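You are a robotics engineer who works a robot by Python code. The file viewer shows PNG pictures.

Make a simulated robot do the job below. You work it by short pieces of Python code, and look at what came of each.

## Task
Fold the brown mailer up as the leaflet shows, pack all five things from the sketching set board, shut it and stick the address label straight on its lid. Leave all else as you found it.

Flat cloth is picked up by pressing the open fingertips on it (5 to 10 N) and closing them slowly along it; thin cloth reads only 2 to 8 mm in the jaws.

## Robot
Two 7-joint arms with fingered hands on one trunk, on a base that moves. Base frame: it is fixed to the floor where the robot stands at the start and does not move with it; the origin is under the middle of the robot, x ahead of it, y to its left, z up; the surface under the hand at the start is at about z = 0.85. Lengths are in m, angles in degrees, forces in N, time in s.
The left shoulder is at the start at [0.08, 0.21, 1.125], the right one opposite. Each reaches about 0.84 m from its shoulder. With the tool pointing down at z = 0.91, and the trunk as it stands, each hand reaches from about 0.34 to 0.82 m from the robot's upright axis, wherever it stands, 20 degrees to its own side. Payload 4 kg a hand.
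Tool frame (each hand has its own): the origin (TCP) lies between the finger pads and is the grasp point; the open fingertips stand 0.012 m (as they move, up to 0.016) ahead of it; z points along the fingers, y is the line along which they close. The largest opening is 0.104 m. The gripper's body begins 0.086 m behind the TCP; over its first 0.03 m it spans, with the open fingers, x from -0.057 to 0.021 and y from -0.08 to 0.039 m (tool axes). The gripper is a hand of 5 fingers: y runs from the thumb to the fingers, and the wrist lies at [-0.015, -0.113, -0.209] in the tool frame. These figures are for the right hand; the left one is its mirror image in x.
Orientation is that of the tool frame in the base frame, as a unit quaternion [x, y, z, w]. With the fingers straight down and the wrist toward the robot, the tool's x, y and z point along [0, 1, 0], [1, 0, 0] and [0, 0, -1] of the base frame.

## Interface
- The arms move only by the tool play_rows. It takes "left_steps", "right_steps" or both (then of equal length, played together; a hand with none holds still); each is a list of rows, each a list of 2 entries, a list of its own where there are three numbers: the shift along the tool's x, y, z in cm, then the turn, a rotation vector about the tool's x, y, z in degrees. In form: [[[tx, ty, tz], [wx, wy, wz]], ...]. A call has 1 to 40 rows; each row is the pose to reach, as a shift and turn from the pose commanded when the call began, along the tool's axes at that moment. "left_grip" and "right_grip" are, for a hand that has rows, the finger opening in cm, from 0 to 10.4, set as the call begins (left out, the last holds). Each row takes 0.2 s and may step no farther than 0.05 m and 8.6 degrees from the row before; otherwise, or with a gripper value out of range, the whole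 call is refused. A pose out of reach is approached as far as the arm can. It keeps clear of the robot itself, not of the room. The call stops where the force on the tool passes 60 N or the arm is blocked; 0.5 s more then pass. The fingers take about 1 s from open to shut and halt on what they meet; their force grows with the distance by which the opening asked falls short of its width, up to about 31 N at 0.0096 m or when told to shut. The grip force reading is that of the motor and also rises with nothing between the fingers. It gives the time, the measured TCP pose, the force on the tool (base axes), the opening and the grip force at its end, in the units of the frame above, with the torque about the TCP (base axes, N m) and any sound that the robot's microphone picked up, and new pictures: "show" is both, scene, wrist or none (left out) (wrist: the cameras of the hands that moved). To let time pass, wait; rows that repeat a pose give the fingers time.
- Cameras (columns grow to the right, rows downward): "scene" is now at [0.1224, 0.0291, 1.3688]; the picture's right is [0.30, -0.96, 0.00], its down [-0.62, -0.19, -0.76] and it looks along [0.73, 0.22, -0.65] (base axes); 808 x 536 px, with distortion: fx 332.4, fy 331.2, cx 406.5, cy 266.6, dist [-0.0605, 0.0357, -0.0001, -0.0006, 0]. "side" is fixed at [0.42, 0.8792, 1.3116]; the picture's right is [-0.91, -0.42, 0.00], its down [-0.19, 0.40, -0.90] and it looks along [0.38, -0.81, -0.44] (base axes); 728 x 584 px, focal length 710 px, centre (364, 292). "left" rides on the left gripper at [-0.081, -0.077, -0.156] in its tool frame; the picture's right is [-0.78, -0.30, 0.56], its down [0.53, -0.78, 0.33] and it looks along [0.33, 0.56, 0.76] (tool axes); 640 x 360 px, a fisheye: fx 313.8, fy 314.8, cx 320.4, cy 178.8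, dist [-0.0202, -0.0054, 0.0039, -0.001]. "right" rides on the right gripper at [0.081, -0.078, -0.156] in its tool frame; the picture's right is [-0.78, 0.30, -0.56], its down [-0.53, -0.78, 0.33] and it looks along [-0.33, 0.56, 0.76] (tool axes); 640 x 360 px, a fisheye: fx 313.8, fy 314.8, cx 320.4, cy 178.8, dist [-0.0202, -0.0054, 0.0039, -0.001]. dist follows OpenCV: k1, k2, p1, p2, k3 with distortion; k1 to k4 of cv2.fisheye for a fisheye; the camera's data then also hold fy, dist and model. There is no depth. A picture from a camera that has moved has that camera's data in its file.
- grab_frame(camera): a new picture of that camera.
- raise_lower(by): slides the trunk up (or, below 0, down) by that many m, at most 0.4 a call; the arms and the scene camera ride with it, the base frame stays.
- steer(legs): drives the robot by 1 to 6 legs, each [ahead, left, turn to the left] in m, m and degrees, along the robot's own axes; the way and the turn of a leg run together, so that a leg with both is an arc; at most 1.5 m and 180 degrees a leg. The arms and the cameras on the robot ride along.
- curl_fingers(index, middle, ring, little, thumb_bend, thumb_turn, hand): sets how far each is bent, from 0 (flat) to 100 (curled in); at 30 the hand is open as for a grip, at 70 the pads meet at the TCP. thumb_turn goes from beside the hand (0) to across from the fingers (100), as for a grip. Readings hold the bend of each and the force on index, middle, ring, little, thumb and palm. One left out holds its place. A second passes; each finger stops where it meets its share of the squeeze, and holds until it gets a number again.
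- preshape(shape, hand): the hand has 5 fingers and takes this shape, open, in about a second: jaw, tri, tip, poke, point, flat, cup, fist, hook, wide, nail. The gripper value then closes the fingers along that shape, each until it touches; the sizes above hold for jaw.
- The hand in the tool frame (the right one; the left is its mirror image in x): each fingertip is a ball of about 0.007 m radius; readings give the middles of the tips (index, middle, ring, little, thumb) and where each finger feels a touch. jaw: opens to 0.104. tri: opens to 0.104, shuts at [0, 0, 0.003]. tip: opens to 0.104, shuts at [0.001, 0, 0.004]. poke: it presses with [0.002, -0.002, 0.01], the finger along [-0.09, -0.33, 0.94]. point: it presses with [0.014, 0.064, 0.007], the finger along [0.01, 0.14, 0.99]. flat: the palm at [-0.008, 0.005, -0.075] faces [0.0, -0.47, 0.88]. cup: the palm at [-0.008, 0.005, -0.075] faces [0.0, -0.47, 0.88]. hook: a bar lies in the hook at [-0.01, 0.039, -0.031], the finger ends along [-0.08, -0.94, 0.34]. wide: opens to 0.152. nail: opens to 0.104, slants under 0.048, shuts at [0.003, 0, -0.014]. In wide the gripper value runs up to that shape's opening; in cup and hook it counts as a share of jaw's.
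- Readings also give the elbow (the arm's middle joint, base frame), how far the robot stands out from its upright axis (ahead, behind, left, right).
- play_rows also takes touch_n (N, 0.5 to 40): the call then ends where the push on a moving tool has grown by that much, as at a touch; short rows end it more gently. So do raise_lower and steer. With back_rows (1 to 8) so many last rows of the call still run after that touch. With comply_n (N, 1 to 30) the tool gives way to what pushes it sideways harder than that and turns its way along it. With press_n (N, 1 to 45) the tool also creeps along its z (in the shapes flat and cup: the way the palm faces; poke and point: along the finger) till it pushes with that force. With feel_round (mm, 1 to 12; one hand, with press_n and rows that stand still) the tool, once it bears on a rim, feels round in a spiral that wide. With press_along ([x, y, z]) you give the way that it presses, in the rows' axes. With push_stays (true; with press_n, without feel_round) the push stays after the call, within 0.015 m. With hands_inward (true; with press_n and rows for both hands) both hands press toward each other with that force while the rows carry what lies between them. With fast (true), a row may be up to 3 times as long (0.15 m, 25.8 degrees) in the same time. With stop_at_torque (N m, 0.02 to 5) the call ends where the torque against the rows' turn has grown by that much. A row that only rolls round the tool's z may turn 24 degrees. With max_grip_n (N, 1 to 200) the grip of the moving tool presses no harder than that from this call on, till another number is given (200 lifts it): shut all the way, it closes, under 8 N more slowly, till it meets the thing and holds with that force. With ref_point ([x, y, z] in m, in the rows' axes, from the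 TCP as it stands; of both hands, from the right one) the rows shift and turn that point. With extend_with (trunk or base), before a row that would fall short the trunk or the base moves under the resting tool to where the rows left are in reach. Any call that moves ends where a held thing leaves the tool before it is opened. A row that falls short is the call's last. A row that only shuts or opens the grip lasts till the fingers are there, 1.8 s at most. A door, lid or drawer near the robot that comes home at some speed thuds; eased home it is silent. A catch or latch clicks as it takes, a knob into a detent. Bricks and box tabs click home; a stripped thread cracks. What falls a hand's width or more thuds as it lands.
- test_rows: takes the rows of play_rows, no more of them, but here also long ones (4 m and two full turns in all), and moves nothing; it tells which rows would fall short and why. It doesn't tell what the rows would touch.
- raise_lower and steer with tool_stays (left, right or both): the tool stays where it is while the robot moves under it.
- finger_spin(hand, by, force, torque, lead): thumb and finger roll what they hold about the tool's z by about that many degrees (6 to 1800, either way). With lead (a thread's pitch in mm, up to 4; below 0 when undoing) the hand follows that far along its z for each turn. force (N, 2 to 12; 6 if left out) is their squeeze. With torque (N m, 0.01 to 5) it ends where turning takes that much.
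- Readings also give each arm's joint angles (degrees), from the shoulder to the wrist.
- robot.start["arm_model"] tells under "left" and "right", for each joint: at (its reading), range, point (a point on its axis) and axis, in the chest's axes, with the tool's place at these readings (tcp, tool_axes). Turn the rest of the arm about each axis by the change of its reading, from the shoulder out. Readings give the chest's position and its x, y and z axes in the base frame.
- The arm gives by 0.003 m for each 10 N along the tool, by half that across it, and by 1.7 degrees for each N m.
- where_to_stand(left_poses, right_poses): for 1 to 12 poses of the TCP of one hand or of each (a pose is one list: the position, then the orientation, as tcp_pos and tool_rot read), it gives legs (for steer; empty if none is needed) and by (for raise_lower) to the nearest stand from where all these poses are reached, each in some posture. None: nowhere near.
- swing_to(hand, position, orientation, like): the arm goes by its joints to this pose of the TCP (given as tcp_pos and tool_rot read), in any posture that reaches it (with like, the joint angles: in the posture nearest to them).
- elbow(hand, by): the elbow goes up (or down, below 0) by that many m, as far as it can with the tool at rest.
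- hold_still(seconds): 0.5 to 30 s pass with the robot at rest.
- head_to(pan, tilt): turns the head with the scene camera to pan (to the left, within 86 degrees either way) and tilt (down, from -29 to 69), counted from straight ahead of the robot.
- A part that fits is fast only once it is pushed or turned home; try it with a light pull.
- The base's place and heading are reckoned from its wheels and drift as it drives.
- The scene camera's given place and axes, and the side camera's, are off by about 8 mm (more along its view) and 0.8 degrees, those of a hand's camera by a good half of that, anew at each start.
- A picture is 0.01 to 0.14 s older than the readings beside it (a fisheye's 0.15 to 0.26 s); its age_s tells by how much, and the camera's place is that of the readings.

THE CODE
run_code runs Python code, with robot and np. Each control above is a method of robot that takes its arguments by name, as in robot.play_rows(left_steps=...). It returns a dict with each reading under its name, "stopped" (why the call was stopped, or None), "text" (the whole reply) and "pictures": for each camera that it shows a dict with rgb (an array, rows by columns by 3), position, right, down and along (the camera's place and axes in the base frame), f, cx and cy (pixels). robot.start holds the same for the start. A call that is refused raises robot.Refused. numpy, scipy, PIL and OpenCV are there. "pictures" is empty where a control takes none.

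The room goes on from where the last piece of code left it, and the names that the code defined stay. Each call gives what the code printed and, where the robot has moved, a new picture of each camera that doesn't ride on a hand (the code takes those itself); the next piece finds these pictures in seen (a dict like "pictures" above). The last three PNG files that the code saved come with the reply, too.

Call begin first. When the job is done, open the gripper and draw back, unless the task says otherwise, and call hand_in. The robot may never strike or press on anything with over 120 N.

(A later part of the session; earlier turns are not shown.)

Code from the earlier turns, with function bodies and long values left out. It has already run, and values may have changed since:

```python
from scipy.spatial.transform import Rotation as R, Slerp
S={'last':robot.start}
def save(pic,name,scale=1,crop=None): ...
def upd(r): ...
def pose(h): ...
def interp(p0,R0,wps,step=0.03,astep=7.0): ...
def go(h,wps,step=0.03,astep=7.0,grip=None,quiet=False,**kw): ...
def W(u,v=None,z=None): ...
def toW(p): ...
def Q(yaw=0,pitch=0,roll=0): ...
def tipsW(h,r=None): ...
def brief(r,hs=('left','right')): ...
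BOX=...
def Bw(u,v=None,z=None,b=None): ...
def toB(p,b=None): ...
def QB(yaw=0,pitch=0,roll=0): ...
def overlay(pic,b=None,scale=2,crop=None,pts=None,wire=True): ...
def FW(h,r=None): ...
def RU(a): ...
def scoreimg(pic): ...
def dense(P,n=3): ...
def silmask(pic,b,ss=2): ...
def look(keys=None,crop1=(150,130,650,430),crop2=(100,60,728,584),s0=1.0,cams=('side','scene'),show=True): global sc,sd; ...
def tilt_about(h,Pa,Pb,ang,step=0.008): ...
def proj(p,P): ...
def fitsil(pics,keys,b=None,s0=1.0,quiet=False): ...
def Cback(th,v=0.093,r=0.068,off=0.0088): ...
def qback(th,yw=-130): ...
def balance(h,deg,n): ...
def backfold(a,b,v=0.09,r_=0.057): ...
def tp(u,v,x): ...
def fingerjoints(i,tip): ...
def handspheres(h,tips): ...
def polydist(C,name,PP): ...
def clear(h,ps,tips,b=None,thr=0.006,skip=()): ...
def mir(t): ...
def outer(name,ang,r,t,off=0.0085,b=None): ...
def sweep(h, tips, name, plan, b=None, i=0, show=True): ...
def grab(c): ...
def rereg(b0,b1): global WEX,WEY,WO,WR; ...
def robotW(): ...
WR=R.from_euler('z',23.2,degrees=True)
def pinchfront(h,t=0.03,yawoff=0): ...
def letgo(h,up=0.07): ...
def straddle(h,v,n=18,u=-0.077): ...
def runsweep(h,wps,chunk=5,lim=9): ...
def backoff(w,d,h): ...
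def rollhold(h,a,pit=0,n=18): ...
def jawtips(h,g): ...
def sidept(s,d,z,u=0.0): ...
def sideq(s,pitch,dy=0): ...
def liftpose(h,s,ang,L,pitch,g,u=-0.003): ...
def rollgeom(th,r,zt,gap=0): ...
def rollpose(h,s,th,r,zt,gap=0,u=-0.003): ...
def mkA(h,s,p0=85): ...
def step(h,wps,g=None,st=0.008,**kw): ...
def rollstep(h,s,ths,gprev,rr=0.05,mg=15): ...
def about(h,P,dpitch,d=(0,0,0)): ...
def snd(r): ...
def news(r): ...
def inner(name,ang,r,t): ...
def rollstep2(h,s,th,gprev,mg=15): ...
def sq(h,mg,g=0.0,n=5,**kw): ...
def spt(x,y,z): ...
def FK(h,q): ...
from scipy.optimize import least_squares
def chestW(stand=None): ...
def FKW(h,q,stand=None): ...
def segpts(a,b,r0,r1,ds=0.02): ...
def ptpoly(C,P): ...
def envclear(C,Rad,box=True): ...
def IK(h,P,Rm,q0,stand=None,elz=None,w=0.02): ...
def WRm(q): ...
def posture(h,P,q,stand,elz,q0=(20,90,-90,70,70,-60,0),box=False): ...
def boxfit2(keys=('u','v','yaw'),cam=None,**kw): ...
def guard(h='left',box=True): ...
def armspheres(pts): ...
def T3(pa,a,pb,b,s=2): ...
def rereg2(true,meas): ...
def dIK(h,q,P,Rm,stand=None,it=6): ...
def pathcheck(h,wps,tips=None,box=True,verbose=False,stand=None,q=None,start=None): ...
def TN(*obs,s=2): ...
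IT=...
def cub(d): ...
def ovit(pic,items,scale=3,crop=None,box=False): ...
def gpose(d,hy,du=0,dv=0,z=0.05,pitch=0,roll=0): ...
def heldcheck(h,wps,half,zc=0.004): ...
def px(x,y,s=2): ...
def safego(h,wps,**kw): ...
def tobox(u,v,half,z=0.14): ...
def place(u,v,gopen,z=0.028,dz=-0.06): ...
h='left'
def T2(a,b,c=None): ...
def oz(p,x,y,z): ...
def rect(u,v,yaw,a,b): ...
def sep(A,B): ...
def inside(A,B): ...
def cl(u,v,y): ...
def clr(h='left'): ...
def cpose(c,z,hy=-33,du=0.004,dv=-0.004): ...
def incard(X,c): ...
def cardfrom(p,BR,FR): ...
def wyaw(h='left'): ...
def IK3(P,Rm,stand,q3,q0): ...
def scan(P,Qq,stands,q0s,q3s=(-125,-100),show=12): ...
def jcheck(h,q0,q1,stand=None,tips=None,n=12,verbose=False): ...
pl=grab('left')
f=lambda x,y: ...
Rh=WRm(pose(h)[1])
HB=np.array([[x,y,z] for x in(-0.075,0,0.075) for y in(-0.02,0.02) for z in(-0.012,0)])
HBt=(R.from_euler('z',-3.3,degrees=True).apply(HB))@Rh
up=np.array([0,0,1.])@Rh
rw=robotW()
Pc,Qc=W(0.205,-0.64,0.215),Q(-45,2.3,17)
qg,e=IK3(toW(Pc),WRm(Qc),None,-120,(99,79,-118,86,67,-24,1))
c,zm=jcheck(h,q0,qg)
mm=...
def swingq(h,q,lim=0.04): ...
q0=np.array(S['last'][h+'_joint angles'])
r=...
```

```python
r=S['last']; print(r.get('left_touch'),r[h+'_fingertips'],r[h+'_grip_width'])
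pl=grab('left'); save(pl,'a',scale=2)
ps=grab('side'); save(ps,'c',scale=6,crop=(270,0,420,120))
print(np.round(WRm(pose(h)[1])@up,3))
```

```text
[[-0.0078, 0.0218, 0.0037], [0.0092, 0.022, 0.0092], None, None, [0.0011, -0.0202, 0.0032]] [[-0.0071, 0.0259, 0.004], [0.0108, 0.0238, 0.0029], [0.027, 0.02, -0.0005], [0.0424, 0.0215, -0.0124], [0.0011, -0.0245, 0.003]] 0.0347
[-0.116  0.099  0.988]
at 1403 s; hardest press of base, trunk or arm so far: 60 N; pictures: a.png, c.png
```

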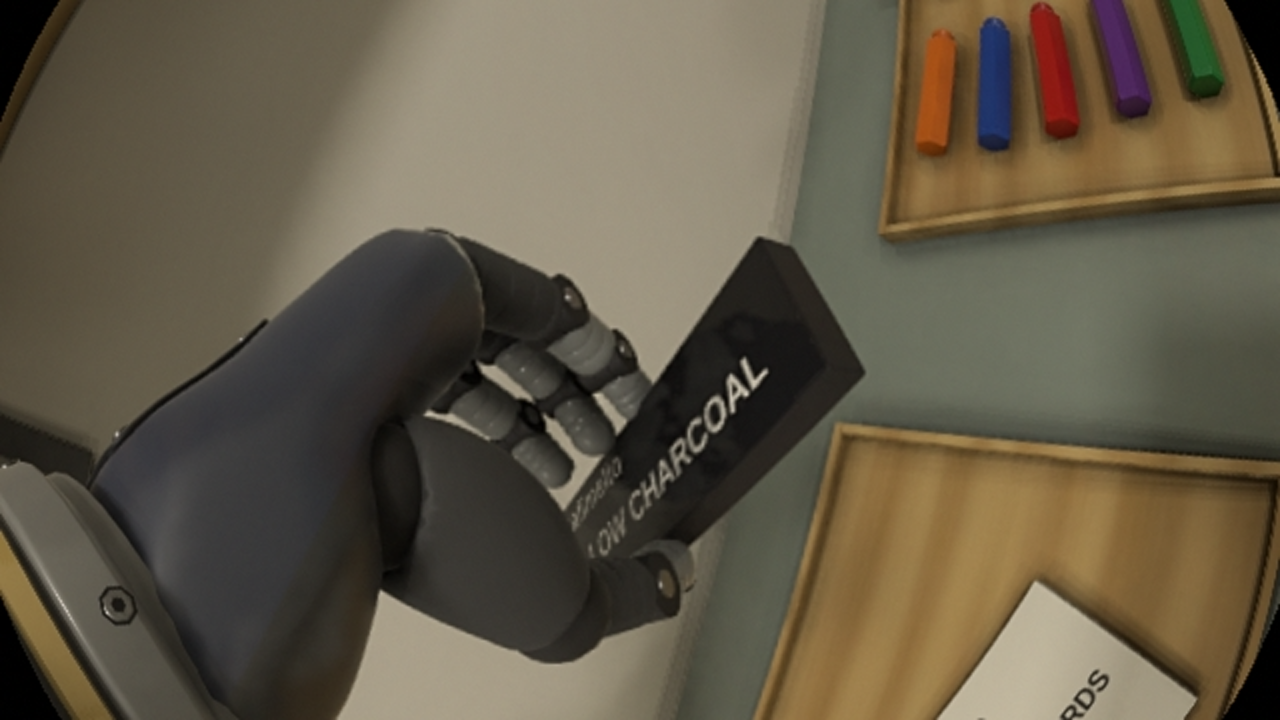

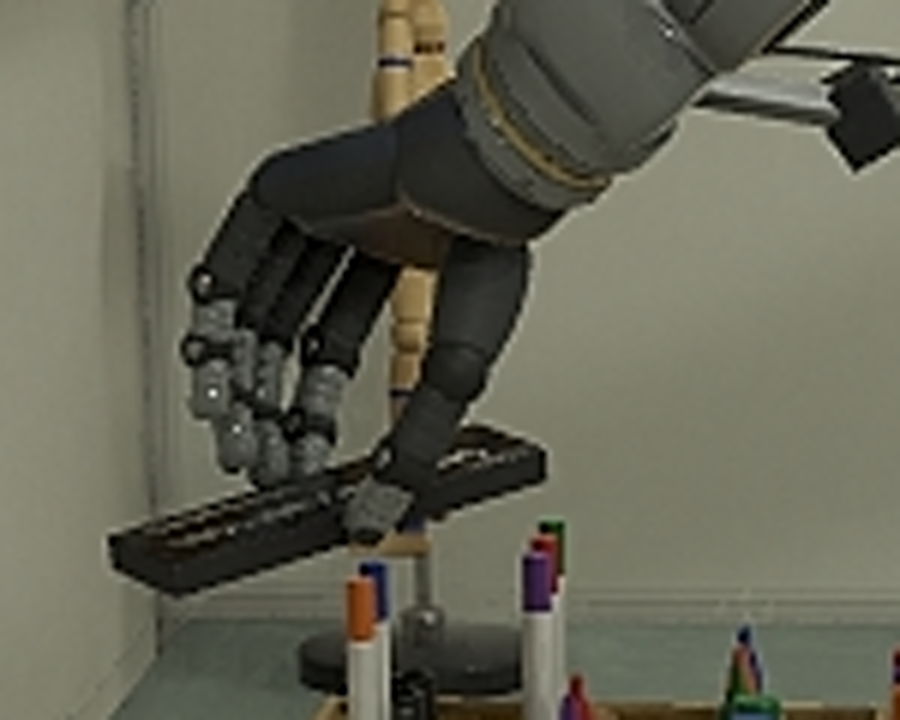

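```python
def fitheld(pic,obs):
    p,q=pose(h)
    def model(x):
        Rb=R.from_euler('yzx',x[:3],degrees=True); return Rb,np.array([x[3],0.0005,x[4]])
    def f(x):
        Rb,c=model(x); X=p+q.apply(c+Rb.apply([o[0] for o in obs])); e=(proj(pic,X)-np.array([o[1] for o in obs])/2).ravel()
        return np.concatenate([e,[(x[3]-0.0)*1500,(x[4]-0.0055)*1500]])
    so=least_squares(f,[-17,0,0,0,0.005]); print(np.round(so.x,4),np.round(so.fun,1)); return model(so.x)
obs=[((-0.075,0.02,-0.0065),(757,238)),((-0.075,-0.02,-0.0065),(836,381)),((-0.075,-0.02,0.0065),(864,372)),((-0.075,0.02,0.0065),(790,247))]
Rb,cb=fitheld(pl,obs)
print('box axes in W now',np.round(WRm(pose(h)[1])@Rb.as_matrix(),2))
for roll in (17,22,26,30): print(roll,np.round(WRm(Q(0,2.3,roll))@Rb.as_matrix(),2)[2])
```

```text
[-25.6554  -0.4866  -0.3775  -0.0003   0.0053] [-2.4  0.4 -1.  -3.   3.6  3.   0.   1.  -0.5 -0.2]
box axes in W now [[ 0.81  0.59  0.01]
 [ 0.57 -0.79 -0.23]
 [-0.12  0.19 -0.97]]
17 [-0.15  0.05 -0.99]
22 [-0.06  0.05 -1.  ]
26 [ 0.01  0.05 -1.  ]
30 [ 0.08  0.04 -1.  ]
at 1403 s; hardest press of base, trunk or arm so far: 60 N; pictures: none, as the robot has not moved
```

```python
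HBt=cb+Rb.apply(np.array([[x,y,z] for x in(-0.075,-0.04,0,0.04,0.075) for y in(-0.02,0.02) for z in(-0.0065,0.0065)]))
def hold(): r=S['last']; print('hold',r[h+'_grip_width'],r[h+'_finger forces'],r.get('left_touch'))
safego(h,[(W(0.215,-0.64,0.215),Q(-45,2.3,22))],lim=0.04,step=0.008,astep=2.5); hold(); clr()
qg=S['last'][h+'_joint angles']; mm=9
for k in np.linspace(0,1,7):
    st=(rw[0],rw[1],rw[2]+25*k,chestW()[0][2]); pts,tcp,Rt=FKW(h,qg,st); X=tcp+HBt@Rt.T
    N,C,Rad=handspheres(h,S['last'][h+'_fingertips']); d=envclear(*armspheres(pts)); d2=envclear(tcp+C@Rt.T,Rad); d3=envclear(X,np.zeros(len(X)))
    dd={k_:round(float(min(d[k_],d2[k_],d3[k_])),3) for k_ in d}; mm=min(mm,min(dd.values())); print(np.round(tcp,3),dd)
```

```text
path {'leaf': [0.112, 0.06]} err 0.0 q [84, 78, -120, 76, 31, -38, 51] el [-0.   -0.35  0.56]
 at [ 0.215  -0.6403  0.2145] [84, 79, -120, 77, 31, -38, 51]  
hold 0.0347 [7.2, 1.5, 0.1, 0.0, 7.5, 0.0] [[-0.0052, 0.0224, 0.0025], [0.0077, 0.022, 0.0091], None, None, [-0.0003, -0.02, 0.0023]]
arm clear {} [84, 79, -120, 77, 31, -38, 51]
[ 0.213 -0.637  0.218] {'leaf': 0.06, 'shelf': 0.136, 'brk': 0.17, 'wall': 0.176, 'box': 0.262}
[ 0.225 -0.585  0.218] {'leaf': 0.068, 'shelf': 0.131, 'brk': 0.168, 'wall': 0.17, 'box': 0.206}
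[ 0.233 -0.531  0.218] {'leaf': 0.075, 'shelf': 0.129, 'brk': 0.176, 'wall': 0.169, 'box': 0.152}
[ 0.238 -0.477  0.218] {'leaf': 0.079, 'shelf': 0.128, 'brk': 0.194, 'wall': 0.171, 'box': 0.101}
[ 0.238 -0.423  0.218] {'leaf': 0.082, 'shelf': 0.13, 'brk': 0.22, 'wall': 0.178, 'box': 0.055}
[ 0.235 -0.368  0.218] {'leaf': 0.082, 'shelf': 0.134, 'brk': 0.252, 'wall': 0.19, 'box': 0.03}
[ 0.227 -0.315  0.218] {'leaf': 0.08, 'shelf': 0.141, 'brk': 0.288, 'wall': 0.201, 'box': 0.046}
at 1405 s; hardest press of base, trunk or arm so far: 60 N; pictures: scene, side
```

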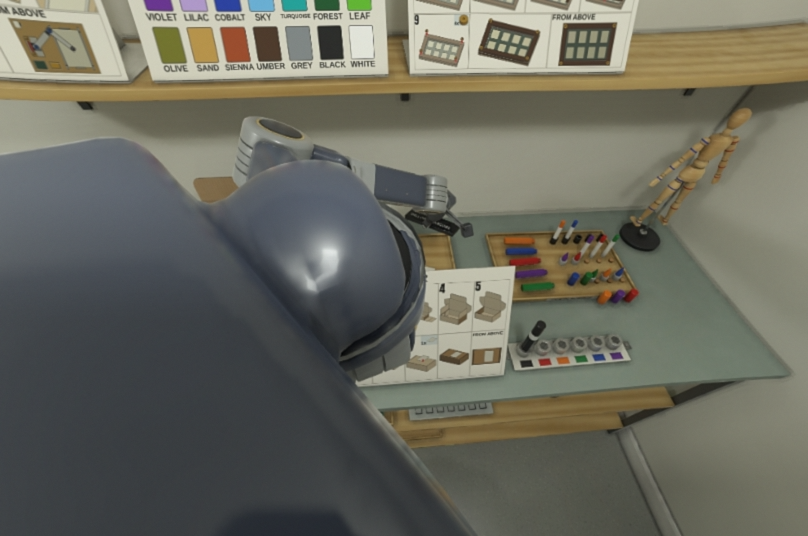

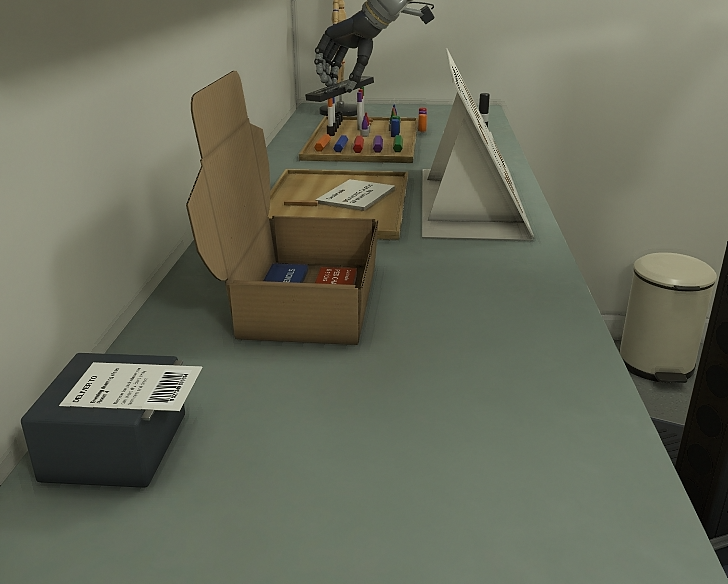

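```python
r=upd(robot.steer(legs=[[0,0,25]],touch_n=4)); print(r['stopped'],robotW(),chestW()[0]); hold(); clr()
r=upd(robot.head_to(pan=40,tilt=52))
pl=grab('left'); save(overlay(pl,scale=2),'a')
```

```text
None [ -0.5101  -0.4434 -44.4209] [-0.507  -0.4443  0.6129]
hold 0.0343 [6.8, 1.3, 0.0, 0.1, 7.4, 0.0] [[-0.0058, 0.022, 0.0043], [0.0082, 0.021, 0.0089], None, None, [0.0007, -0.0203, 0.0046]]
arm clear {} [84, 79, -120, 77, 32, -38, 51]
at 1410 s; hardest press of base, trunk or arm so far: 60 N; pictures: scene, side, a.png
```

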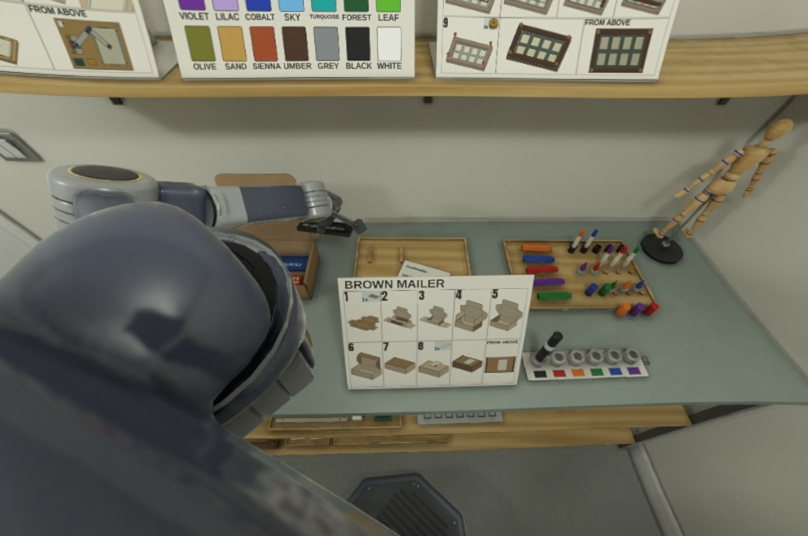

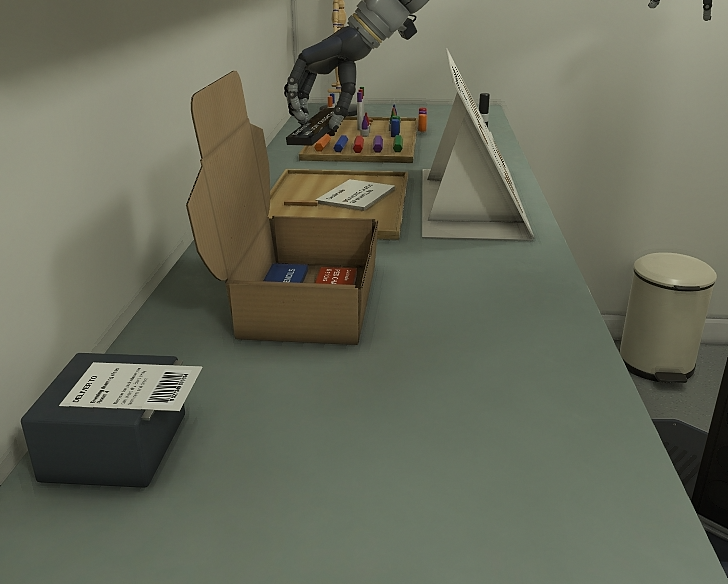

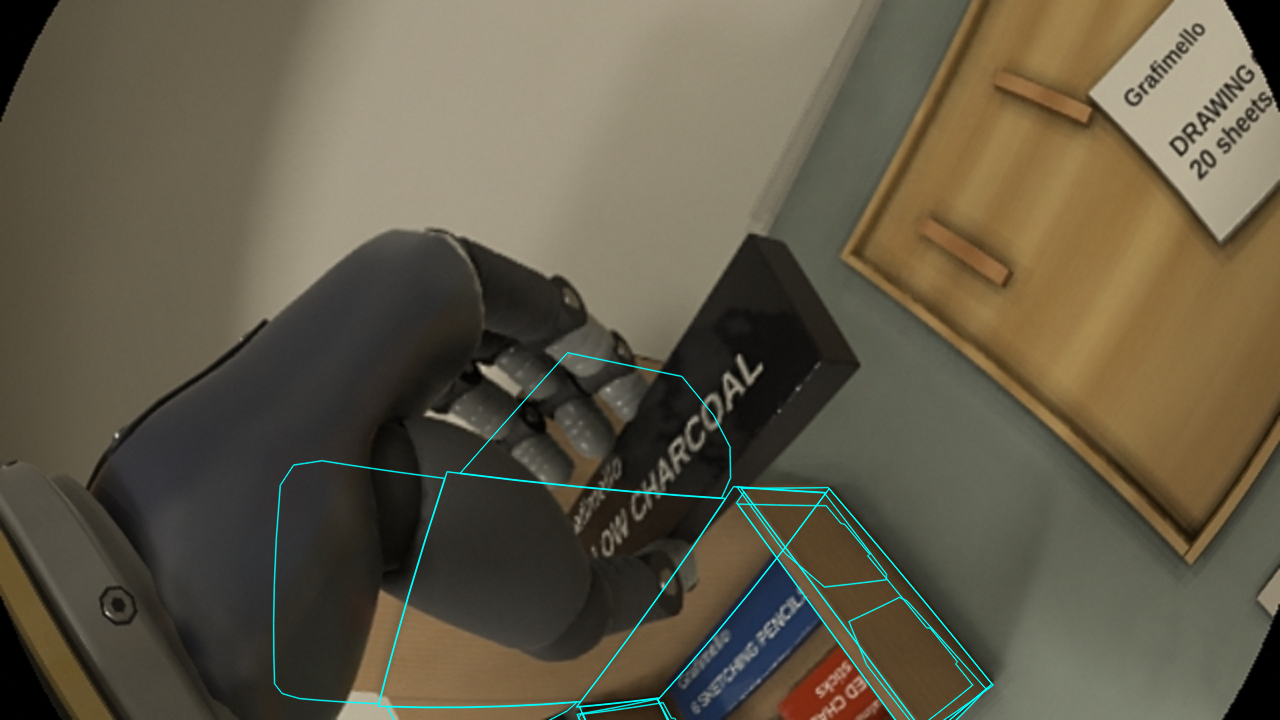

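```python
def heldchk(wps,pts):
    m={}
    for p,q in interp(*pose(h),wps,0.02,5):
        d=envclear(toW(p+q.apply(pts)),np.zeros(len(pts)))
        for k in d: m[k]=min(m.get(k,9),d[k])
    print('held',{k:round(float(v),3) for k,v in m.items() if v<0.1}); return min(m.values())
wps=[(Bw(-0.02,-0.1,0.2),QB(-4,2.3,24)),(Bw(-0.005,-0.005,0.17),QB(0,2.3,26))]
assert heldchk(wps,HBt)>0.03
safego(h,wps,lim=0.025,step=0.012,astep=3); hold(); clr()
pl=grab('left'); save(overlay(pl,scale=2),'a')
print(clear(h,(Bw(0.005,0,0.026),QB(0,2.3,27)),np.array(S['last'][h+'_fingertips']),BOX,0.04))
```

```text
held {'box': 0.05}
path {'leaf': [0.11, 0.066], 'box': [0.146, 0.051]} err 0.0 q [94, 74, -124, 59, 29, -30, 52] el [-0.13 -0.12  0.54]
 at [ 0.2277 -0.1327  0.1724] [95, 75, -124, 61, 28, -30, 53]  
hold 0.0335 [7.0, 1.1, 0.0, 0.0, 7.2, 0.0] [[-0.0054, 0.022, 0.0042], [0.0084, 0.0224, 0.0093], None, None, [0.0, -0.0201, 0.0034]]
arm clear {} [95, 75, -124, 61, 28, -30, 53]
['base/index3:12', 'front/cam:37', 'back/middle1:29', 'lid/middle1:32', 'eFR/cam:39', 'sR/cam:35', 'tR/cam:35', 'iR/cam:39', 'table/index3:15']
at 1415 s; hardest press of base, trunk or arm so far: 60 N; pictures: scene, side, a.png
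```

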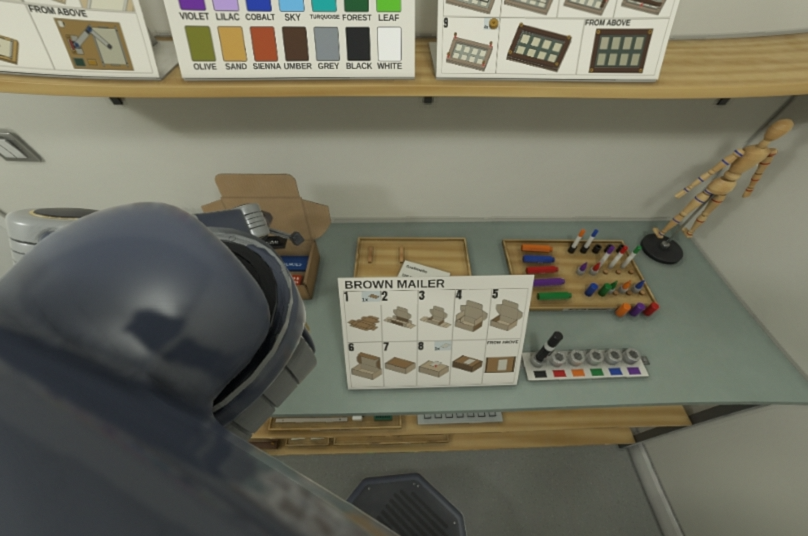

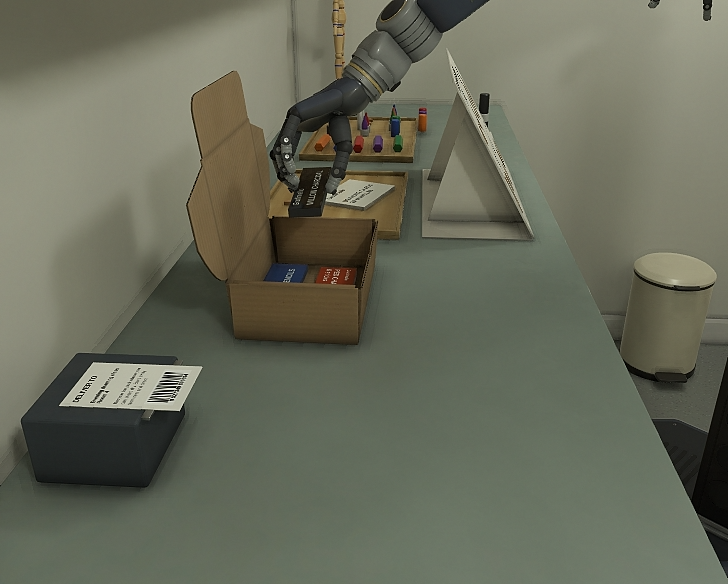

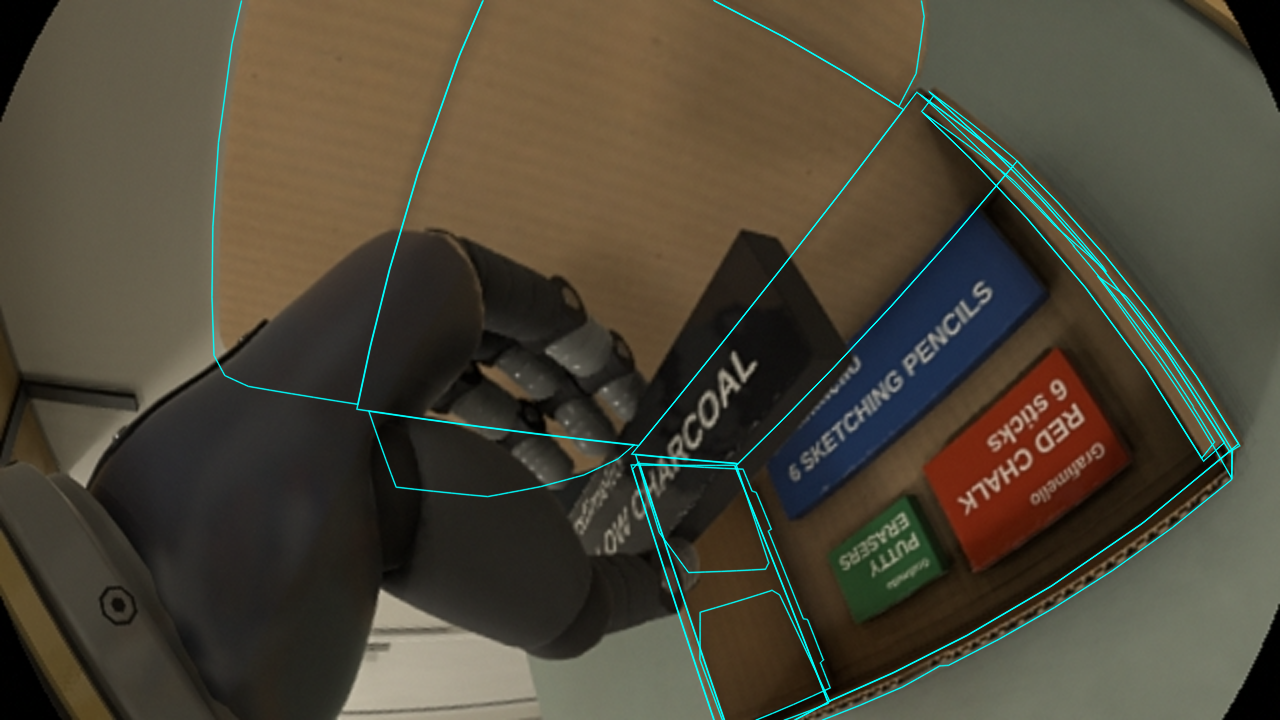

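```python
go(h,[(Bw(0.004,0.0,0.155),QB(0,2.3,29))],step=0.008,astep=2,quiet=True)
upd(robot.raise_lower(by=-0.10)); hold(); clr(); print(toB(pose(h)[0]))
r=upd(robot.raise_lower(by=-0.035,touch_n=1.5)); print(r['stopped'],toB(pose(h)[0]),FW(h)); hold()
pl=grab('left'); save(overlay(pl,scale=2),'a')
```

```text
hold 0.0334 [6.7, 1.1, 0.0, 0.0, 7.2, 0.0] [[-0.0056, 0.0222, 0.004], [0.0081, 0.0223, 0.0089], None, None, [-0.0004, -0.02, 0.0039]]
arm clear {'box': 0.08} [91, 72, -124, 55, 25, -30, 53]
[ 0.0039 -0.0002  0.0545]
the force on the tool changed by as much as was asked; the commanded pose is now the measured one [0.0052 0.0008 0.0271] [-0.69 -0.57  2.  ]
hold 0.0363 [6.9, 2.1, 0.0, 0.0, 7.3, 0.1] [[-0.0064, 0.0219, 0.0039], [0.0094, 0.0206, 0.0093], None, None, [0.002, -0.0205, 0.0027]]
at 1420 s; hardest press of base, trunk or arm so far: 60 N; pictures: scene, side, a.png
```

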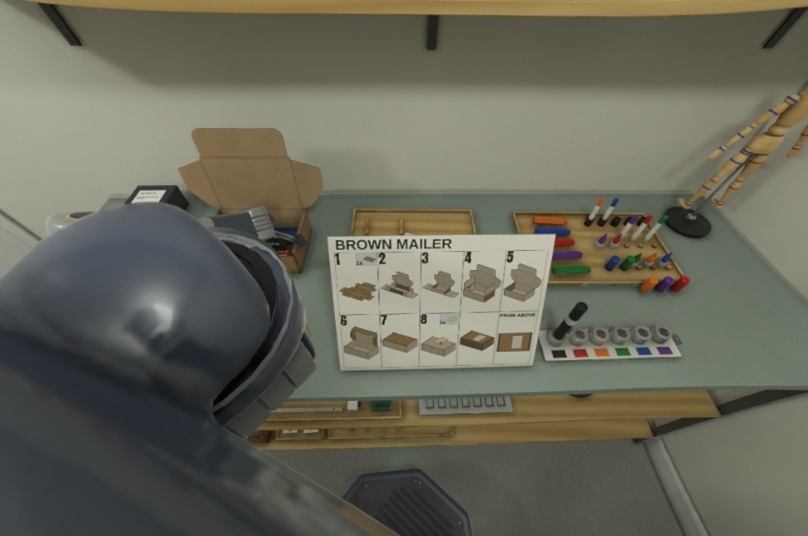

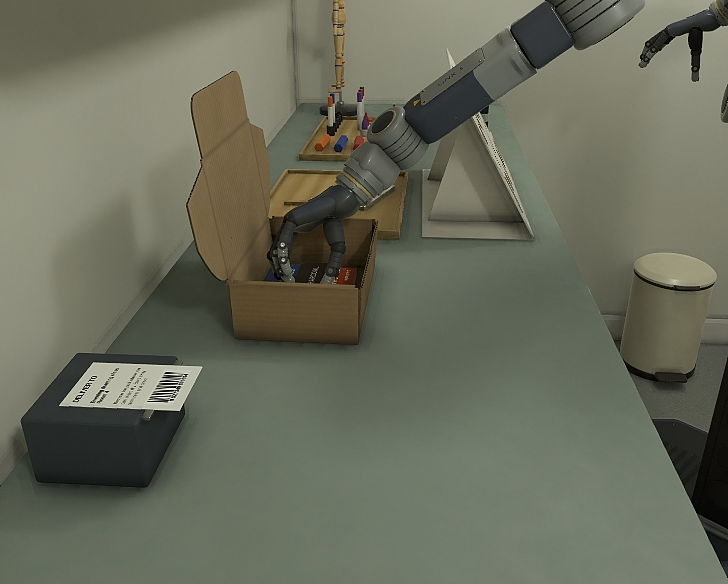

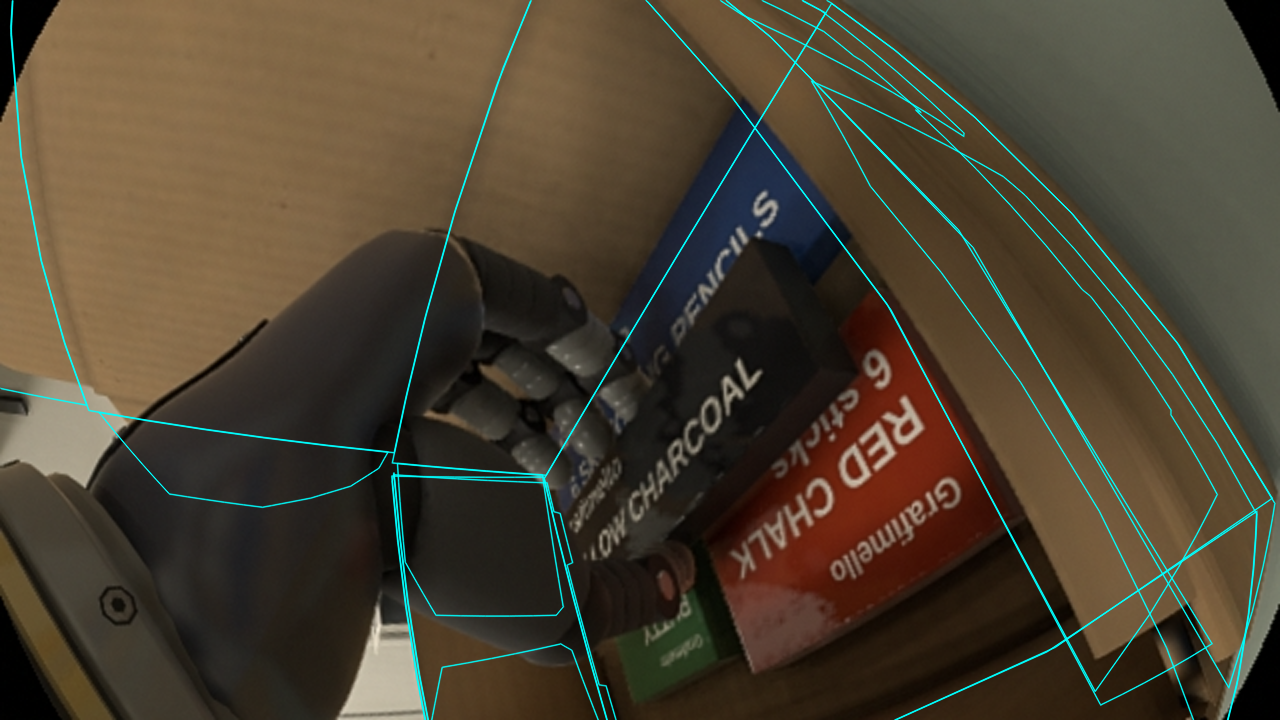

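```python
sq(h,12,g=4.8,n=5)
r=upd(robot.raise_lower(by=0.03,touch_n=3)); print(r['stopped'],r[h+'_finger forces'])
r=upd(robot.raise_lower(by=0.10)); print(chestW()[0])
safego(h,[(Bw(-0.04,-0.02,0.19),QB(-5,0,10))],lim=0.02,step=0.015)
pl=grab('left'); save(overlay(pl,scale=2),'a')
```

```text
12 0.047 0.0608 [0.1, 0.1, 0.0, 0.1, 0.1, 0.0] [0.02 0.26 0.68] None
None [0.0, 0.0, 0.0, 0.0, 0.0, 0.0]
[-0.5047 -0.4425  0.6134]
path {'box': [0.146, 0.048]} err 0.0 q [97, 87, -138, 66, 72, -10, 30] el [-0.13 -0.1   0.62]
 at [ 0.1937 -0.145   0.19  ] [98, 86, -136, 66, 69, -11, 30]
at 1428 s; hardest press of base, trunk or arm so far: 60 N; pictures: scene, side, a.png
```

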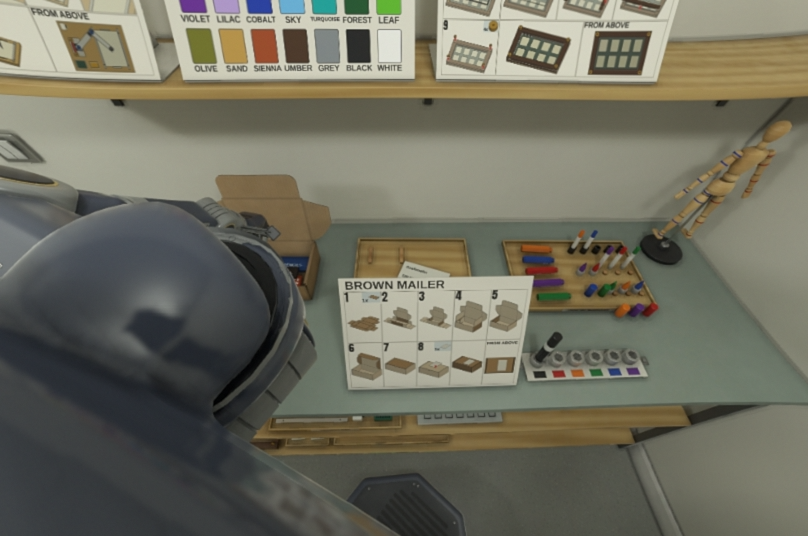

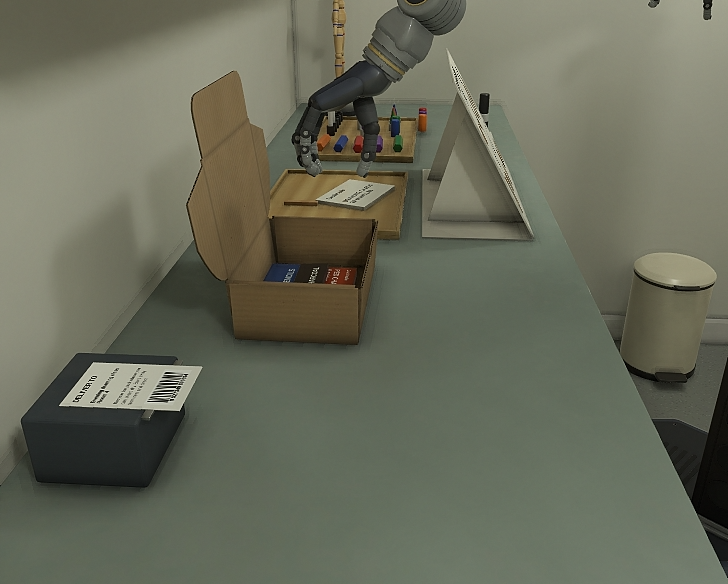

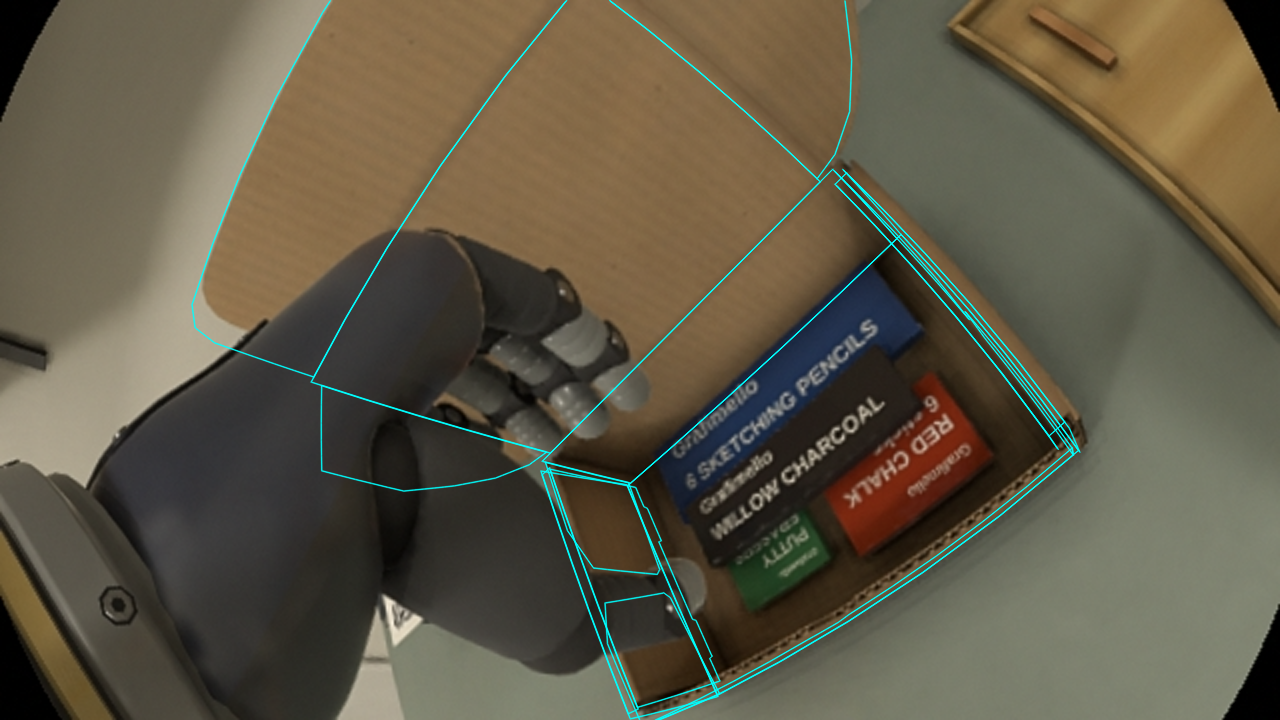

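```python
sq(h,200,g=5.0,n=4); T5=np.array(S['last'][h+'_fingertips']); print(T5)
def rake(c,pitch,gap=0.0,z=0.016,roll=4,T=T5):
    q=Q(c[2]-180,pitch,roll); n=np.array([np.cos(np.radians(c[2])),np.sin(np.radians(c[2])),0])
    P=np.array([c[0],c[1],z])-n*(0.0525+0.007+gap); return W(*P)-q.apply(T[1]),q
c0=(0.182,-0.575,-24); c1=(0.262,-0.615,-8)
P,q=rake(c0,-20,0.008); print(np.round(toW(P+q.apply(T5)),3),np.round(toW(P+q.apply([0.015,-0.113,-0.209])),3))
rw=robotW()
stands=[(rw[0],rw[1],hd,z) for hd in (-44.4,-57,-70) for z in (0.50,0.53,0.56)]
N,C,Rad=handspheres(h,T5)
for nm,(P,q) in dict(start=rake(c0,-18,0.008),start2=rake(c0,-26,0.008),end=rake(c1,-32),end2=rake(c1,-40)).items():
    print(nm,np.round(toW(P+q.apply([0.015,-0.113,-0.209])),3),'hand',round(envclear(toW(P+q.apply(C)),Rad)['leaf'],3))
    o=scan(P,q,stands,[(60,65,-122,25,-10,60,-20)],show=5)
print('grip'); o=scan(W(0.262,-0.615,0.018),Q(-8,0,0),stands,[(60,70,-125,50,70,-30,40)],show=9)
```

```text
200 0.0488 0.0642 [0.0, 0.1, 0.0, 0.1, 0.0, 0.0] [-0.01  0.21 -0.23] None
[[-0.0062  0.0322  0.0045]
 [ 0.0098  0.0319  0.0039]
 [ 0.0272  0.0329 -0.0004]
 [ 0.0436  0.0339 -0.0126]
 [ 0.0004 -0.0323  0.0027]]
[[ 0.127 -0.533  0.014]
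 [ 0.12  -0.548  0.016]
 [ 0.111 -0.562  0.021]
 [ 0.1   -0.574  0.033]
 [ 0.18  -0.562  0.038]] [ 0.183 -0.562  0.265]
start [ 0.191 -0.566  0.263] hand 0.042
[ -0.51   -0.443 -70.      0.56 ] [0.073, 0.054] [68, 66, -125, 25, -63, 72, 1]
[ -0.51   -0.443 -57.      0.53 ] [0.066, 0.048] [48, 69, -125, 23, -59, 76, 4]
[ -0.51   -0.443 -70.      0.53 ] [0.073, 0.046] [72, 70, -125, 34, -65, 73, 5]
[ -0.51   -0.443 -57.      0.56 ] [0.062, 0.053] [42, 63, -125, 10, -56, 76, -2]
[ -0.51   -0.443 -57.      0.5  ] [0.067, 0.041] [52, 74, -125, 32, -60, 76, 8]
start2 [ 0.159 -0.551  0.271] hand 0.036
[ -0.51   -0.443 -57.      0.56 ] [0.066, 0.045] [55, 68, -125, 35, -67, 62, 10]
[ -0.51   -0.443 -70.      0.56 ] [0.068, 0.041] [77, 69, -125, 43, -72, 61, 10]
[ -0.51   -0.443 -57.      0.53 ] [0.066, 0.039] [58, 72, -125, 42, -67, 63, 14]
[ -0.51   -0.443 -44.4     0.53 ] [0.057, 0.04] [34, 70, -125, 28, -60, 67, 10]
[ -0.51   -0.443 -44.4     0.56 ] [0.055, 0.044] [29, 65, -125, 17, -57, 67, 5]
end [ 0.215 -0.595  0.273] hand 0.117
[ -0.51   -0.443 -70.      0.53 ] [0.08, 0.062] [62, 69, -125, 19, -57, 63, 15]
[ -0.51   -0.443 -70.      0.5  ] [0.081, 0.055] [66, 74, -125, 28, -59, 63, 20]
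[ -0.51   -0.443 -70.      0.56 ] [0.073, 0.067] [55, 62, -125, 4, -51, 65, 8]
[ -0.51   -0.443 -57.      0.5  ] [0.066, 0.052] [41, 71, -125, 13, -54, 68, 17]
end2 [ 0.179 -0.591  0.272] hand 0.108
[ -0.51   -0.443 -70.      0.56 ] [0.077, 0.056] [67, 67, -125, 31, -68, 49, 24]
[ -0.51   -0.443 -57.      0.53 ] [0.071, 0.051] [47, 71, -125, 28, -65, 53, 27]
[ -0.51   -0.443 -70.      0.53 ] [0.077, 0.049] [70, 72, -125, 38, -71, 50, 29]
[ -0.51   -0.443 -57.      0.56 ] [0.069, 0.056] [43, 65, -125, 17, -60, 52, 22]
[ -0.51   -0.443 -57.      0.5  ] [0.071, 0.045] [50, 75, -125, 35, -66, 54, 31]
grip
[ -0.51   -0.443 -70.      0.56 ] [0.037, 0.015] [68, 62, -125, 30, 57, -22, 69]
[ -0.51   -0.443 -57.      0.53 ] [0.033, 0.012] [48, 65, -125, 29, 64, -26, 68]
[ -0.51   -0.443 -57.      0.56 ] [0.029, 0.017] [42, 60, -125, 17, 73, -22, 59]
[ -0.51   -0.443 -70.      0.53 ] [0.037, 0.009] [72, 67, -125, 39, 54, -26, 72]
[ -0.51   -0.443 -57.      0.5  ] [0.033, 0.006] [51, 70, -125, 37, 61, -30, 71]
[ -0.51   -0.443 -70.      0.5  ] [0.037, 0.001] [74, 71, -125, 46, 53, -29, 74]
[ -0.51   -0.443 -44.4     0.5  ] [0.017, 0.004] [26, 67, -125, 19, 80, -29, 56]
at 1429 s; hardest press of base, trunk or arm so far: 60 N; pictures: scene, side
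```

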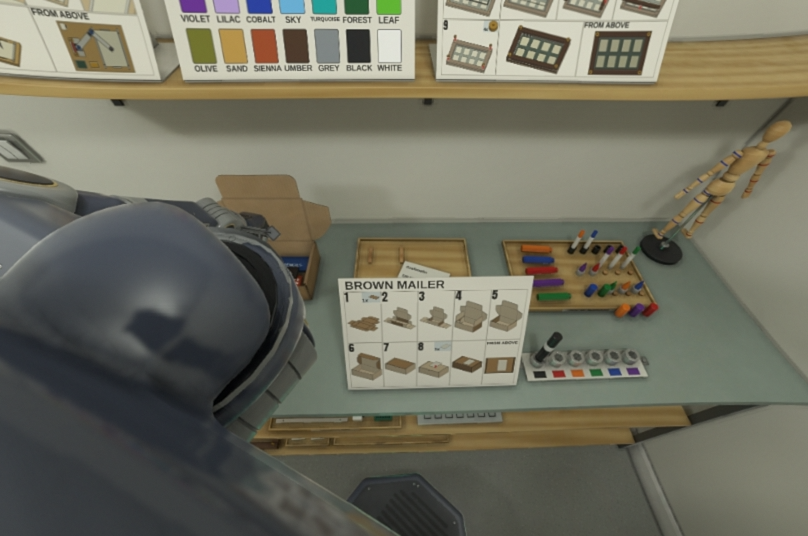

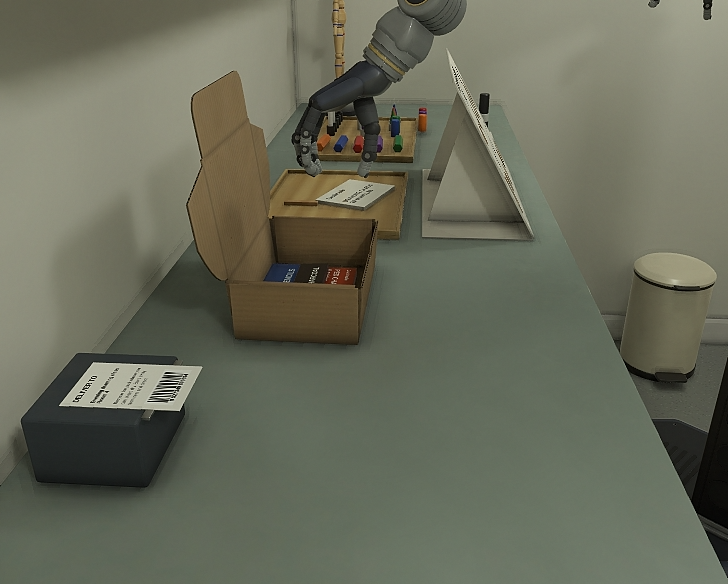

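```python
safego(h,[(W(0.17,-0.335,0.21),Q(-42,0,8))],lim=0.04); clr()
r=upd(robot.steer(legs=[[0,0,-24]])); print(r['stopped'],robotW(),chestW()[0]); clr()
pl=grab('left'); save(ovit(pl,[IT['cards']],scale=2),'a')
P,q=rake(c0,-20,0.010,z=0.016+0.085,roll=-5); print(np.round(toW(P+q.apply(T5)),3))
qg,e=IK3(toW(P),WRm(q),None,-124,(72,70,-125,34,-65,73,5)); print(np.round(qg),e)
jcheck(h,S['last'][h+'_joint angles'],qg,verbose=True)
```

```text
path {'leaf': [0.109, 0.071], 'box': [0.181, 0.082]} err 0.0021 q [80, 96, -147, 80, 58, 2, 41] el [-0.07 -0.17  0.66]
 at [ 0.1674 -0.3369  0.2116] [91, 87, -129, 81, 86, -13, -4]  
arm clear {} [91, 87, -129, 81, 86, -13, -4]
None [ -0.5089  -0.4448 -68.6209] [-0.5064 -0.4437  0.6176]
arm clear {} [91, 87, -129, 81, 87, -13, -5]
[[ 0.125 -0.532  0.102]
 [ 0.119 -0.547  0.101]
 [ 0.109 -0.562  0.103]
 [ 0.097 -0.576  0.113]
 [ 0.176 -0.564  0.125]]
[  69.   71. -124.   42.  -76.   71.   19.] 7.646938637861922e-11
[ 0.152 -0.616  0.213]
[ 0.19  -0.64   0.226]
[ 0.211 -0.669  0.24 ]
[ 0.216 -0.697  0.25 ]
[ 0.207 -0.721  0.252]
[ 0.189 -0.737  0.244]
[ 0.166 -0.74   0.224]
[ 0.145 -0.727  0.197]
[ 0.13  -0.7    0.167]
[ 0.125 -0.659  0.139]
[ 0.131 -0.607  0.121]
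[ 0.148 -0.551  0.116]
jcheck {'leaf': 0.049, 'shelf': 0.115} zmin 0.094
at 1433 s; hardest press of base, trunk or arm so far: 60 N; pictures: scene, side, a.png
```

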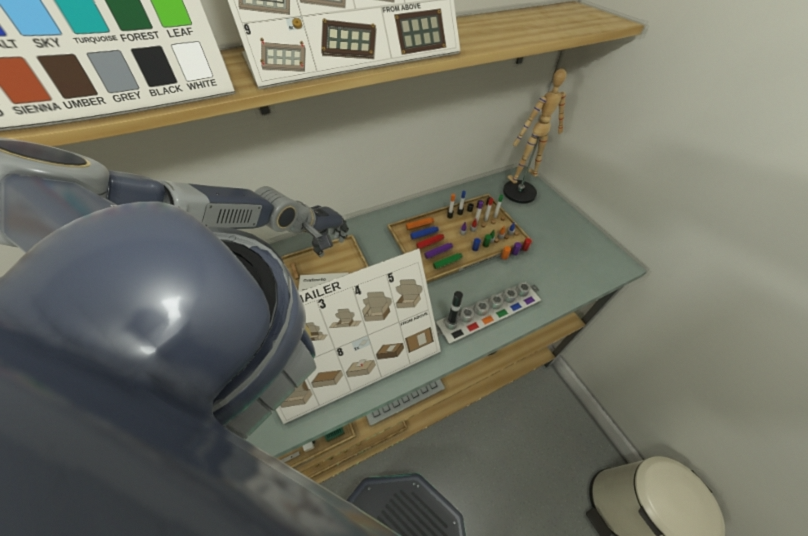

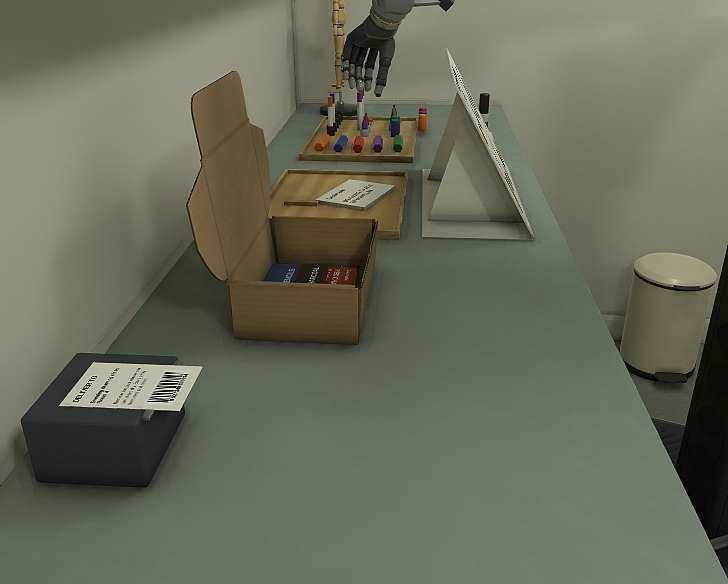

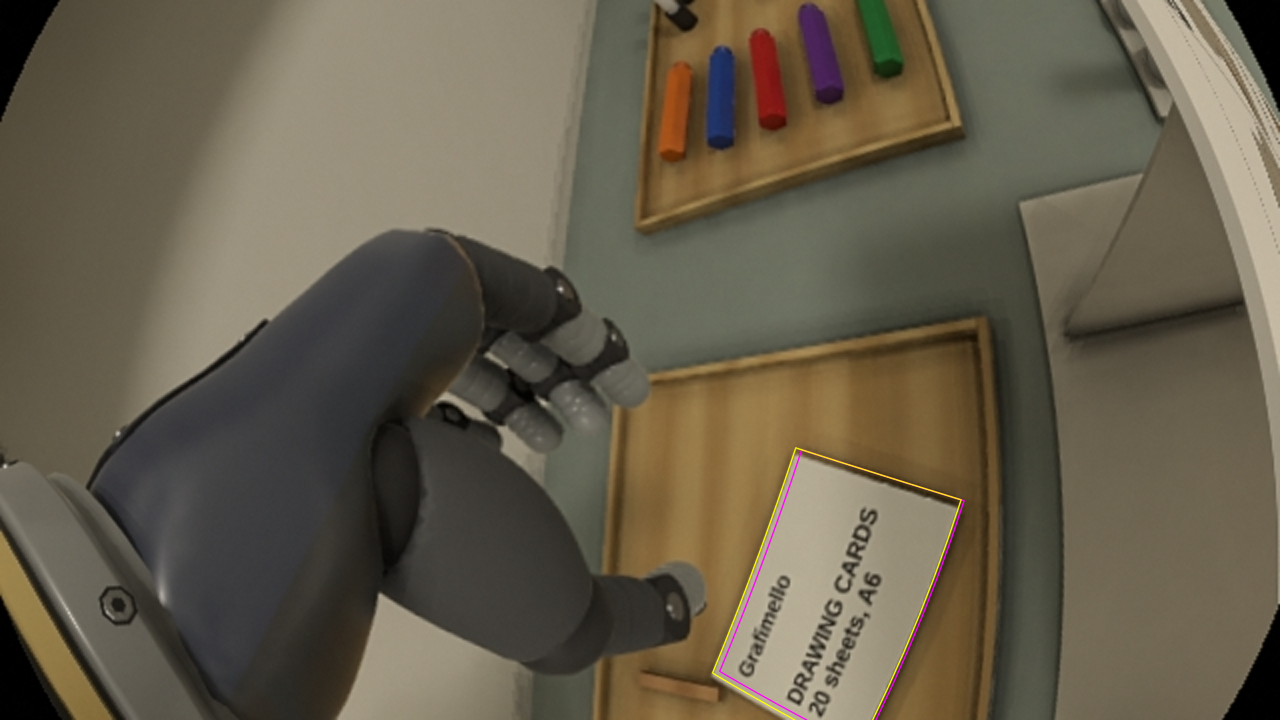

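```python
q0=np.array(S['last'][h+'_joint angles'])
for s in (0.4,0.7,1.0):
    qt=q0*(1-s)+qg*s; r=swingq(h,qt)
    if r is None or np.abs(np.array(r[h+'_joint angles'])-qt).max()>15: print('deviates',np.round(qt)); break
clr(); print(tipsW(h),chestW()[0])
pl=grab('left'); save(ovit(pl,[IT['cards']],scale=2),'a')
```

```text
jcheck {'leaf': 0.049, 'shelf': 0.115} zmin 0.201
t=1435.6 stop=None
 left: tcpW=[ 0.2009 -0.7286  0.2514] F=[-0.3  0.3 -0.3] w=0.0488 ff=[0.0, 0.1, 0.1, 0.0, 0.0, 0.0] q=[83, 81, -127, 66, 22, 20, 5] elW=[ 0.   -0.35  0.58]
jcheck {'leaf': 0.056, 'shelf': 0.113} zmin 0.152
t=1437.4 stop=None
 left: tcpW=[ 0.135  -0.7105  0.178 ] F=[-0.4 -0.7  0.1] w=0.0488 ff=[0.0, 0.0, 0.0, 0.0, 0.1, 0.0] q=[76, 77, -126, 55, -27, 45, 12] elW=[ 0.01 -0.39  0.56]
jcheck {'leaf': 0.05, 'shelf': 0.114} zmin 0.093
t=1439.1 stop=None
 left: tcpW=[ 0.1499 -0.552   0.1171] F=[-1.   0.8  0.3] w=0.0488 ff=[0.1, 0.1, 0.0, 0.0, 0.0, 0.0] q=[70, 72, -124, 43, -76, 71, 20] elW=[ 0.   -0.42  0.54]
arm clear {} [70, 72, -124, 43, -76, 71, 20]
[[ 0.1268 -0.5334  0.1024]
 [ 0.1203 -0.548   0.1017]
 [ 0.1109 -0.5632  0.1038]
 [ 0.0991 -0.5769  0.1134]
 [ 0.1788 -0.5651  0.1257]] [-0.5068 -0.4451  0.6178]
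at 1439 s; hardest press of base, trunk or arm so far: 60 N; pictures: scene, side, a.png
```

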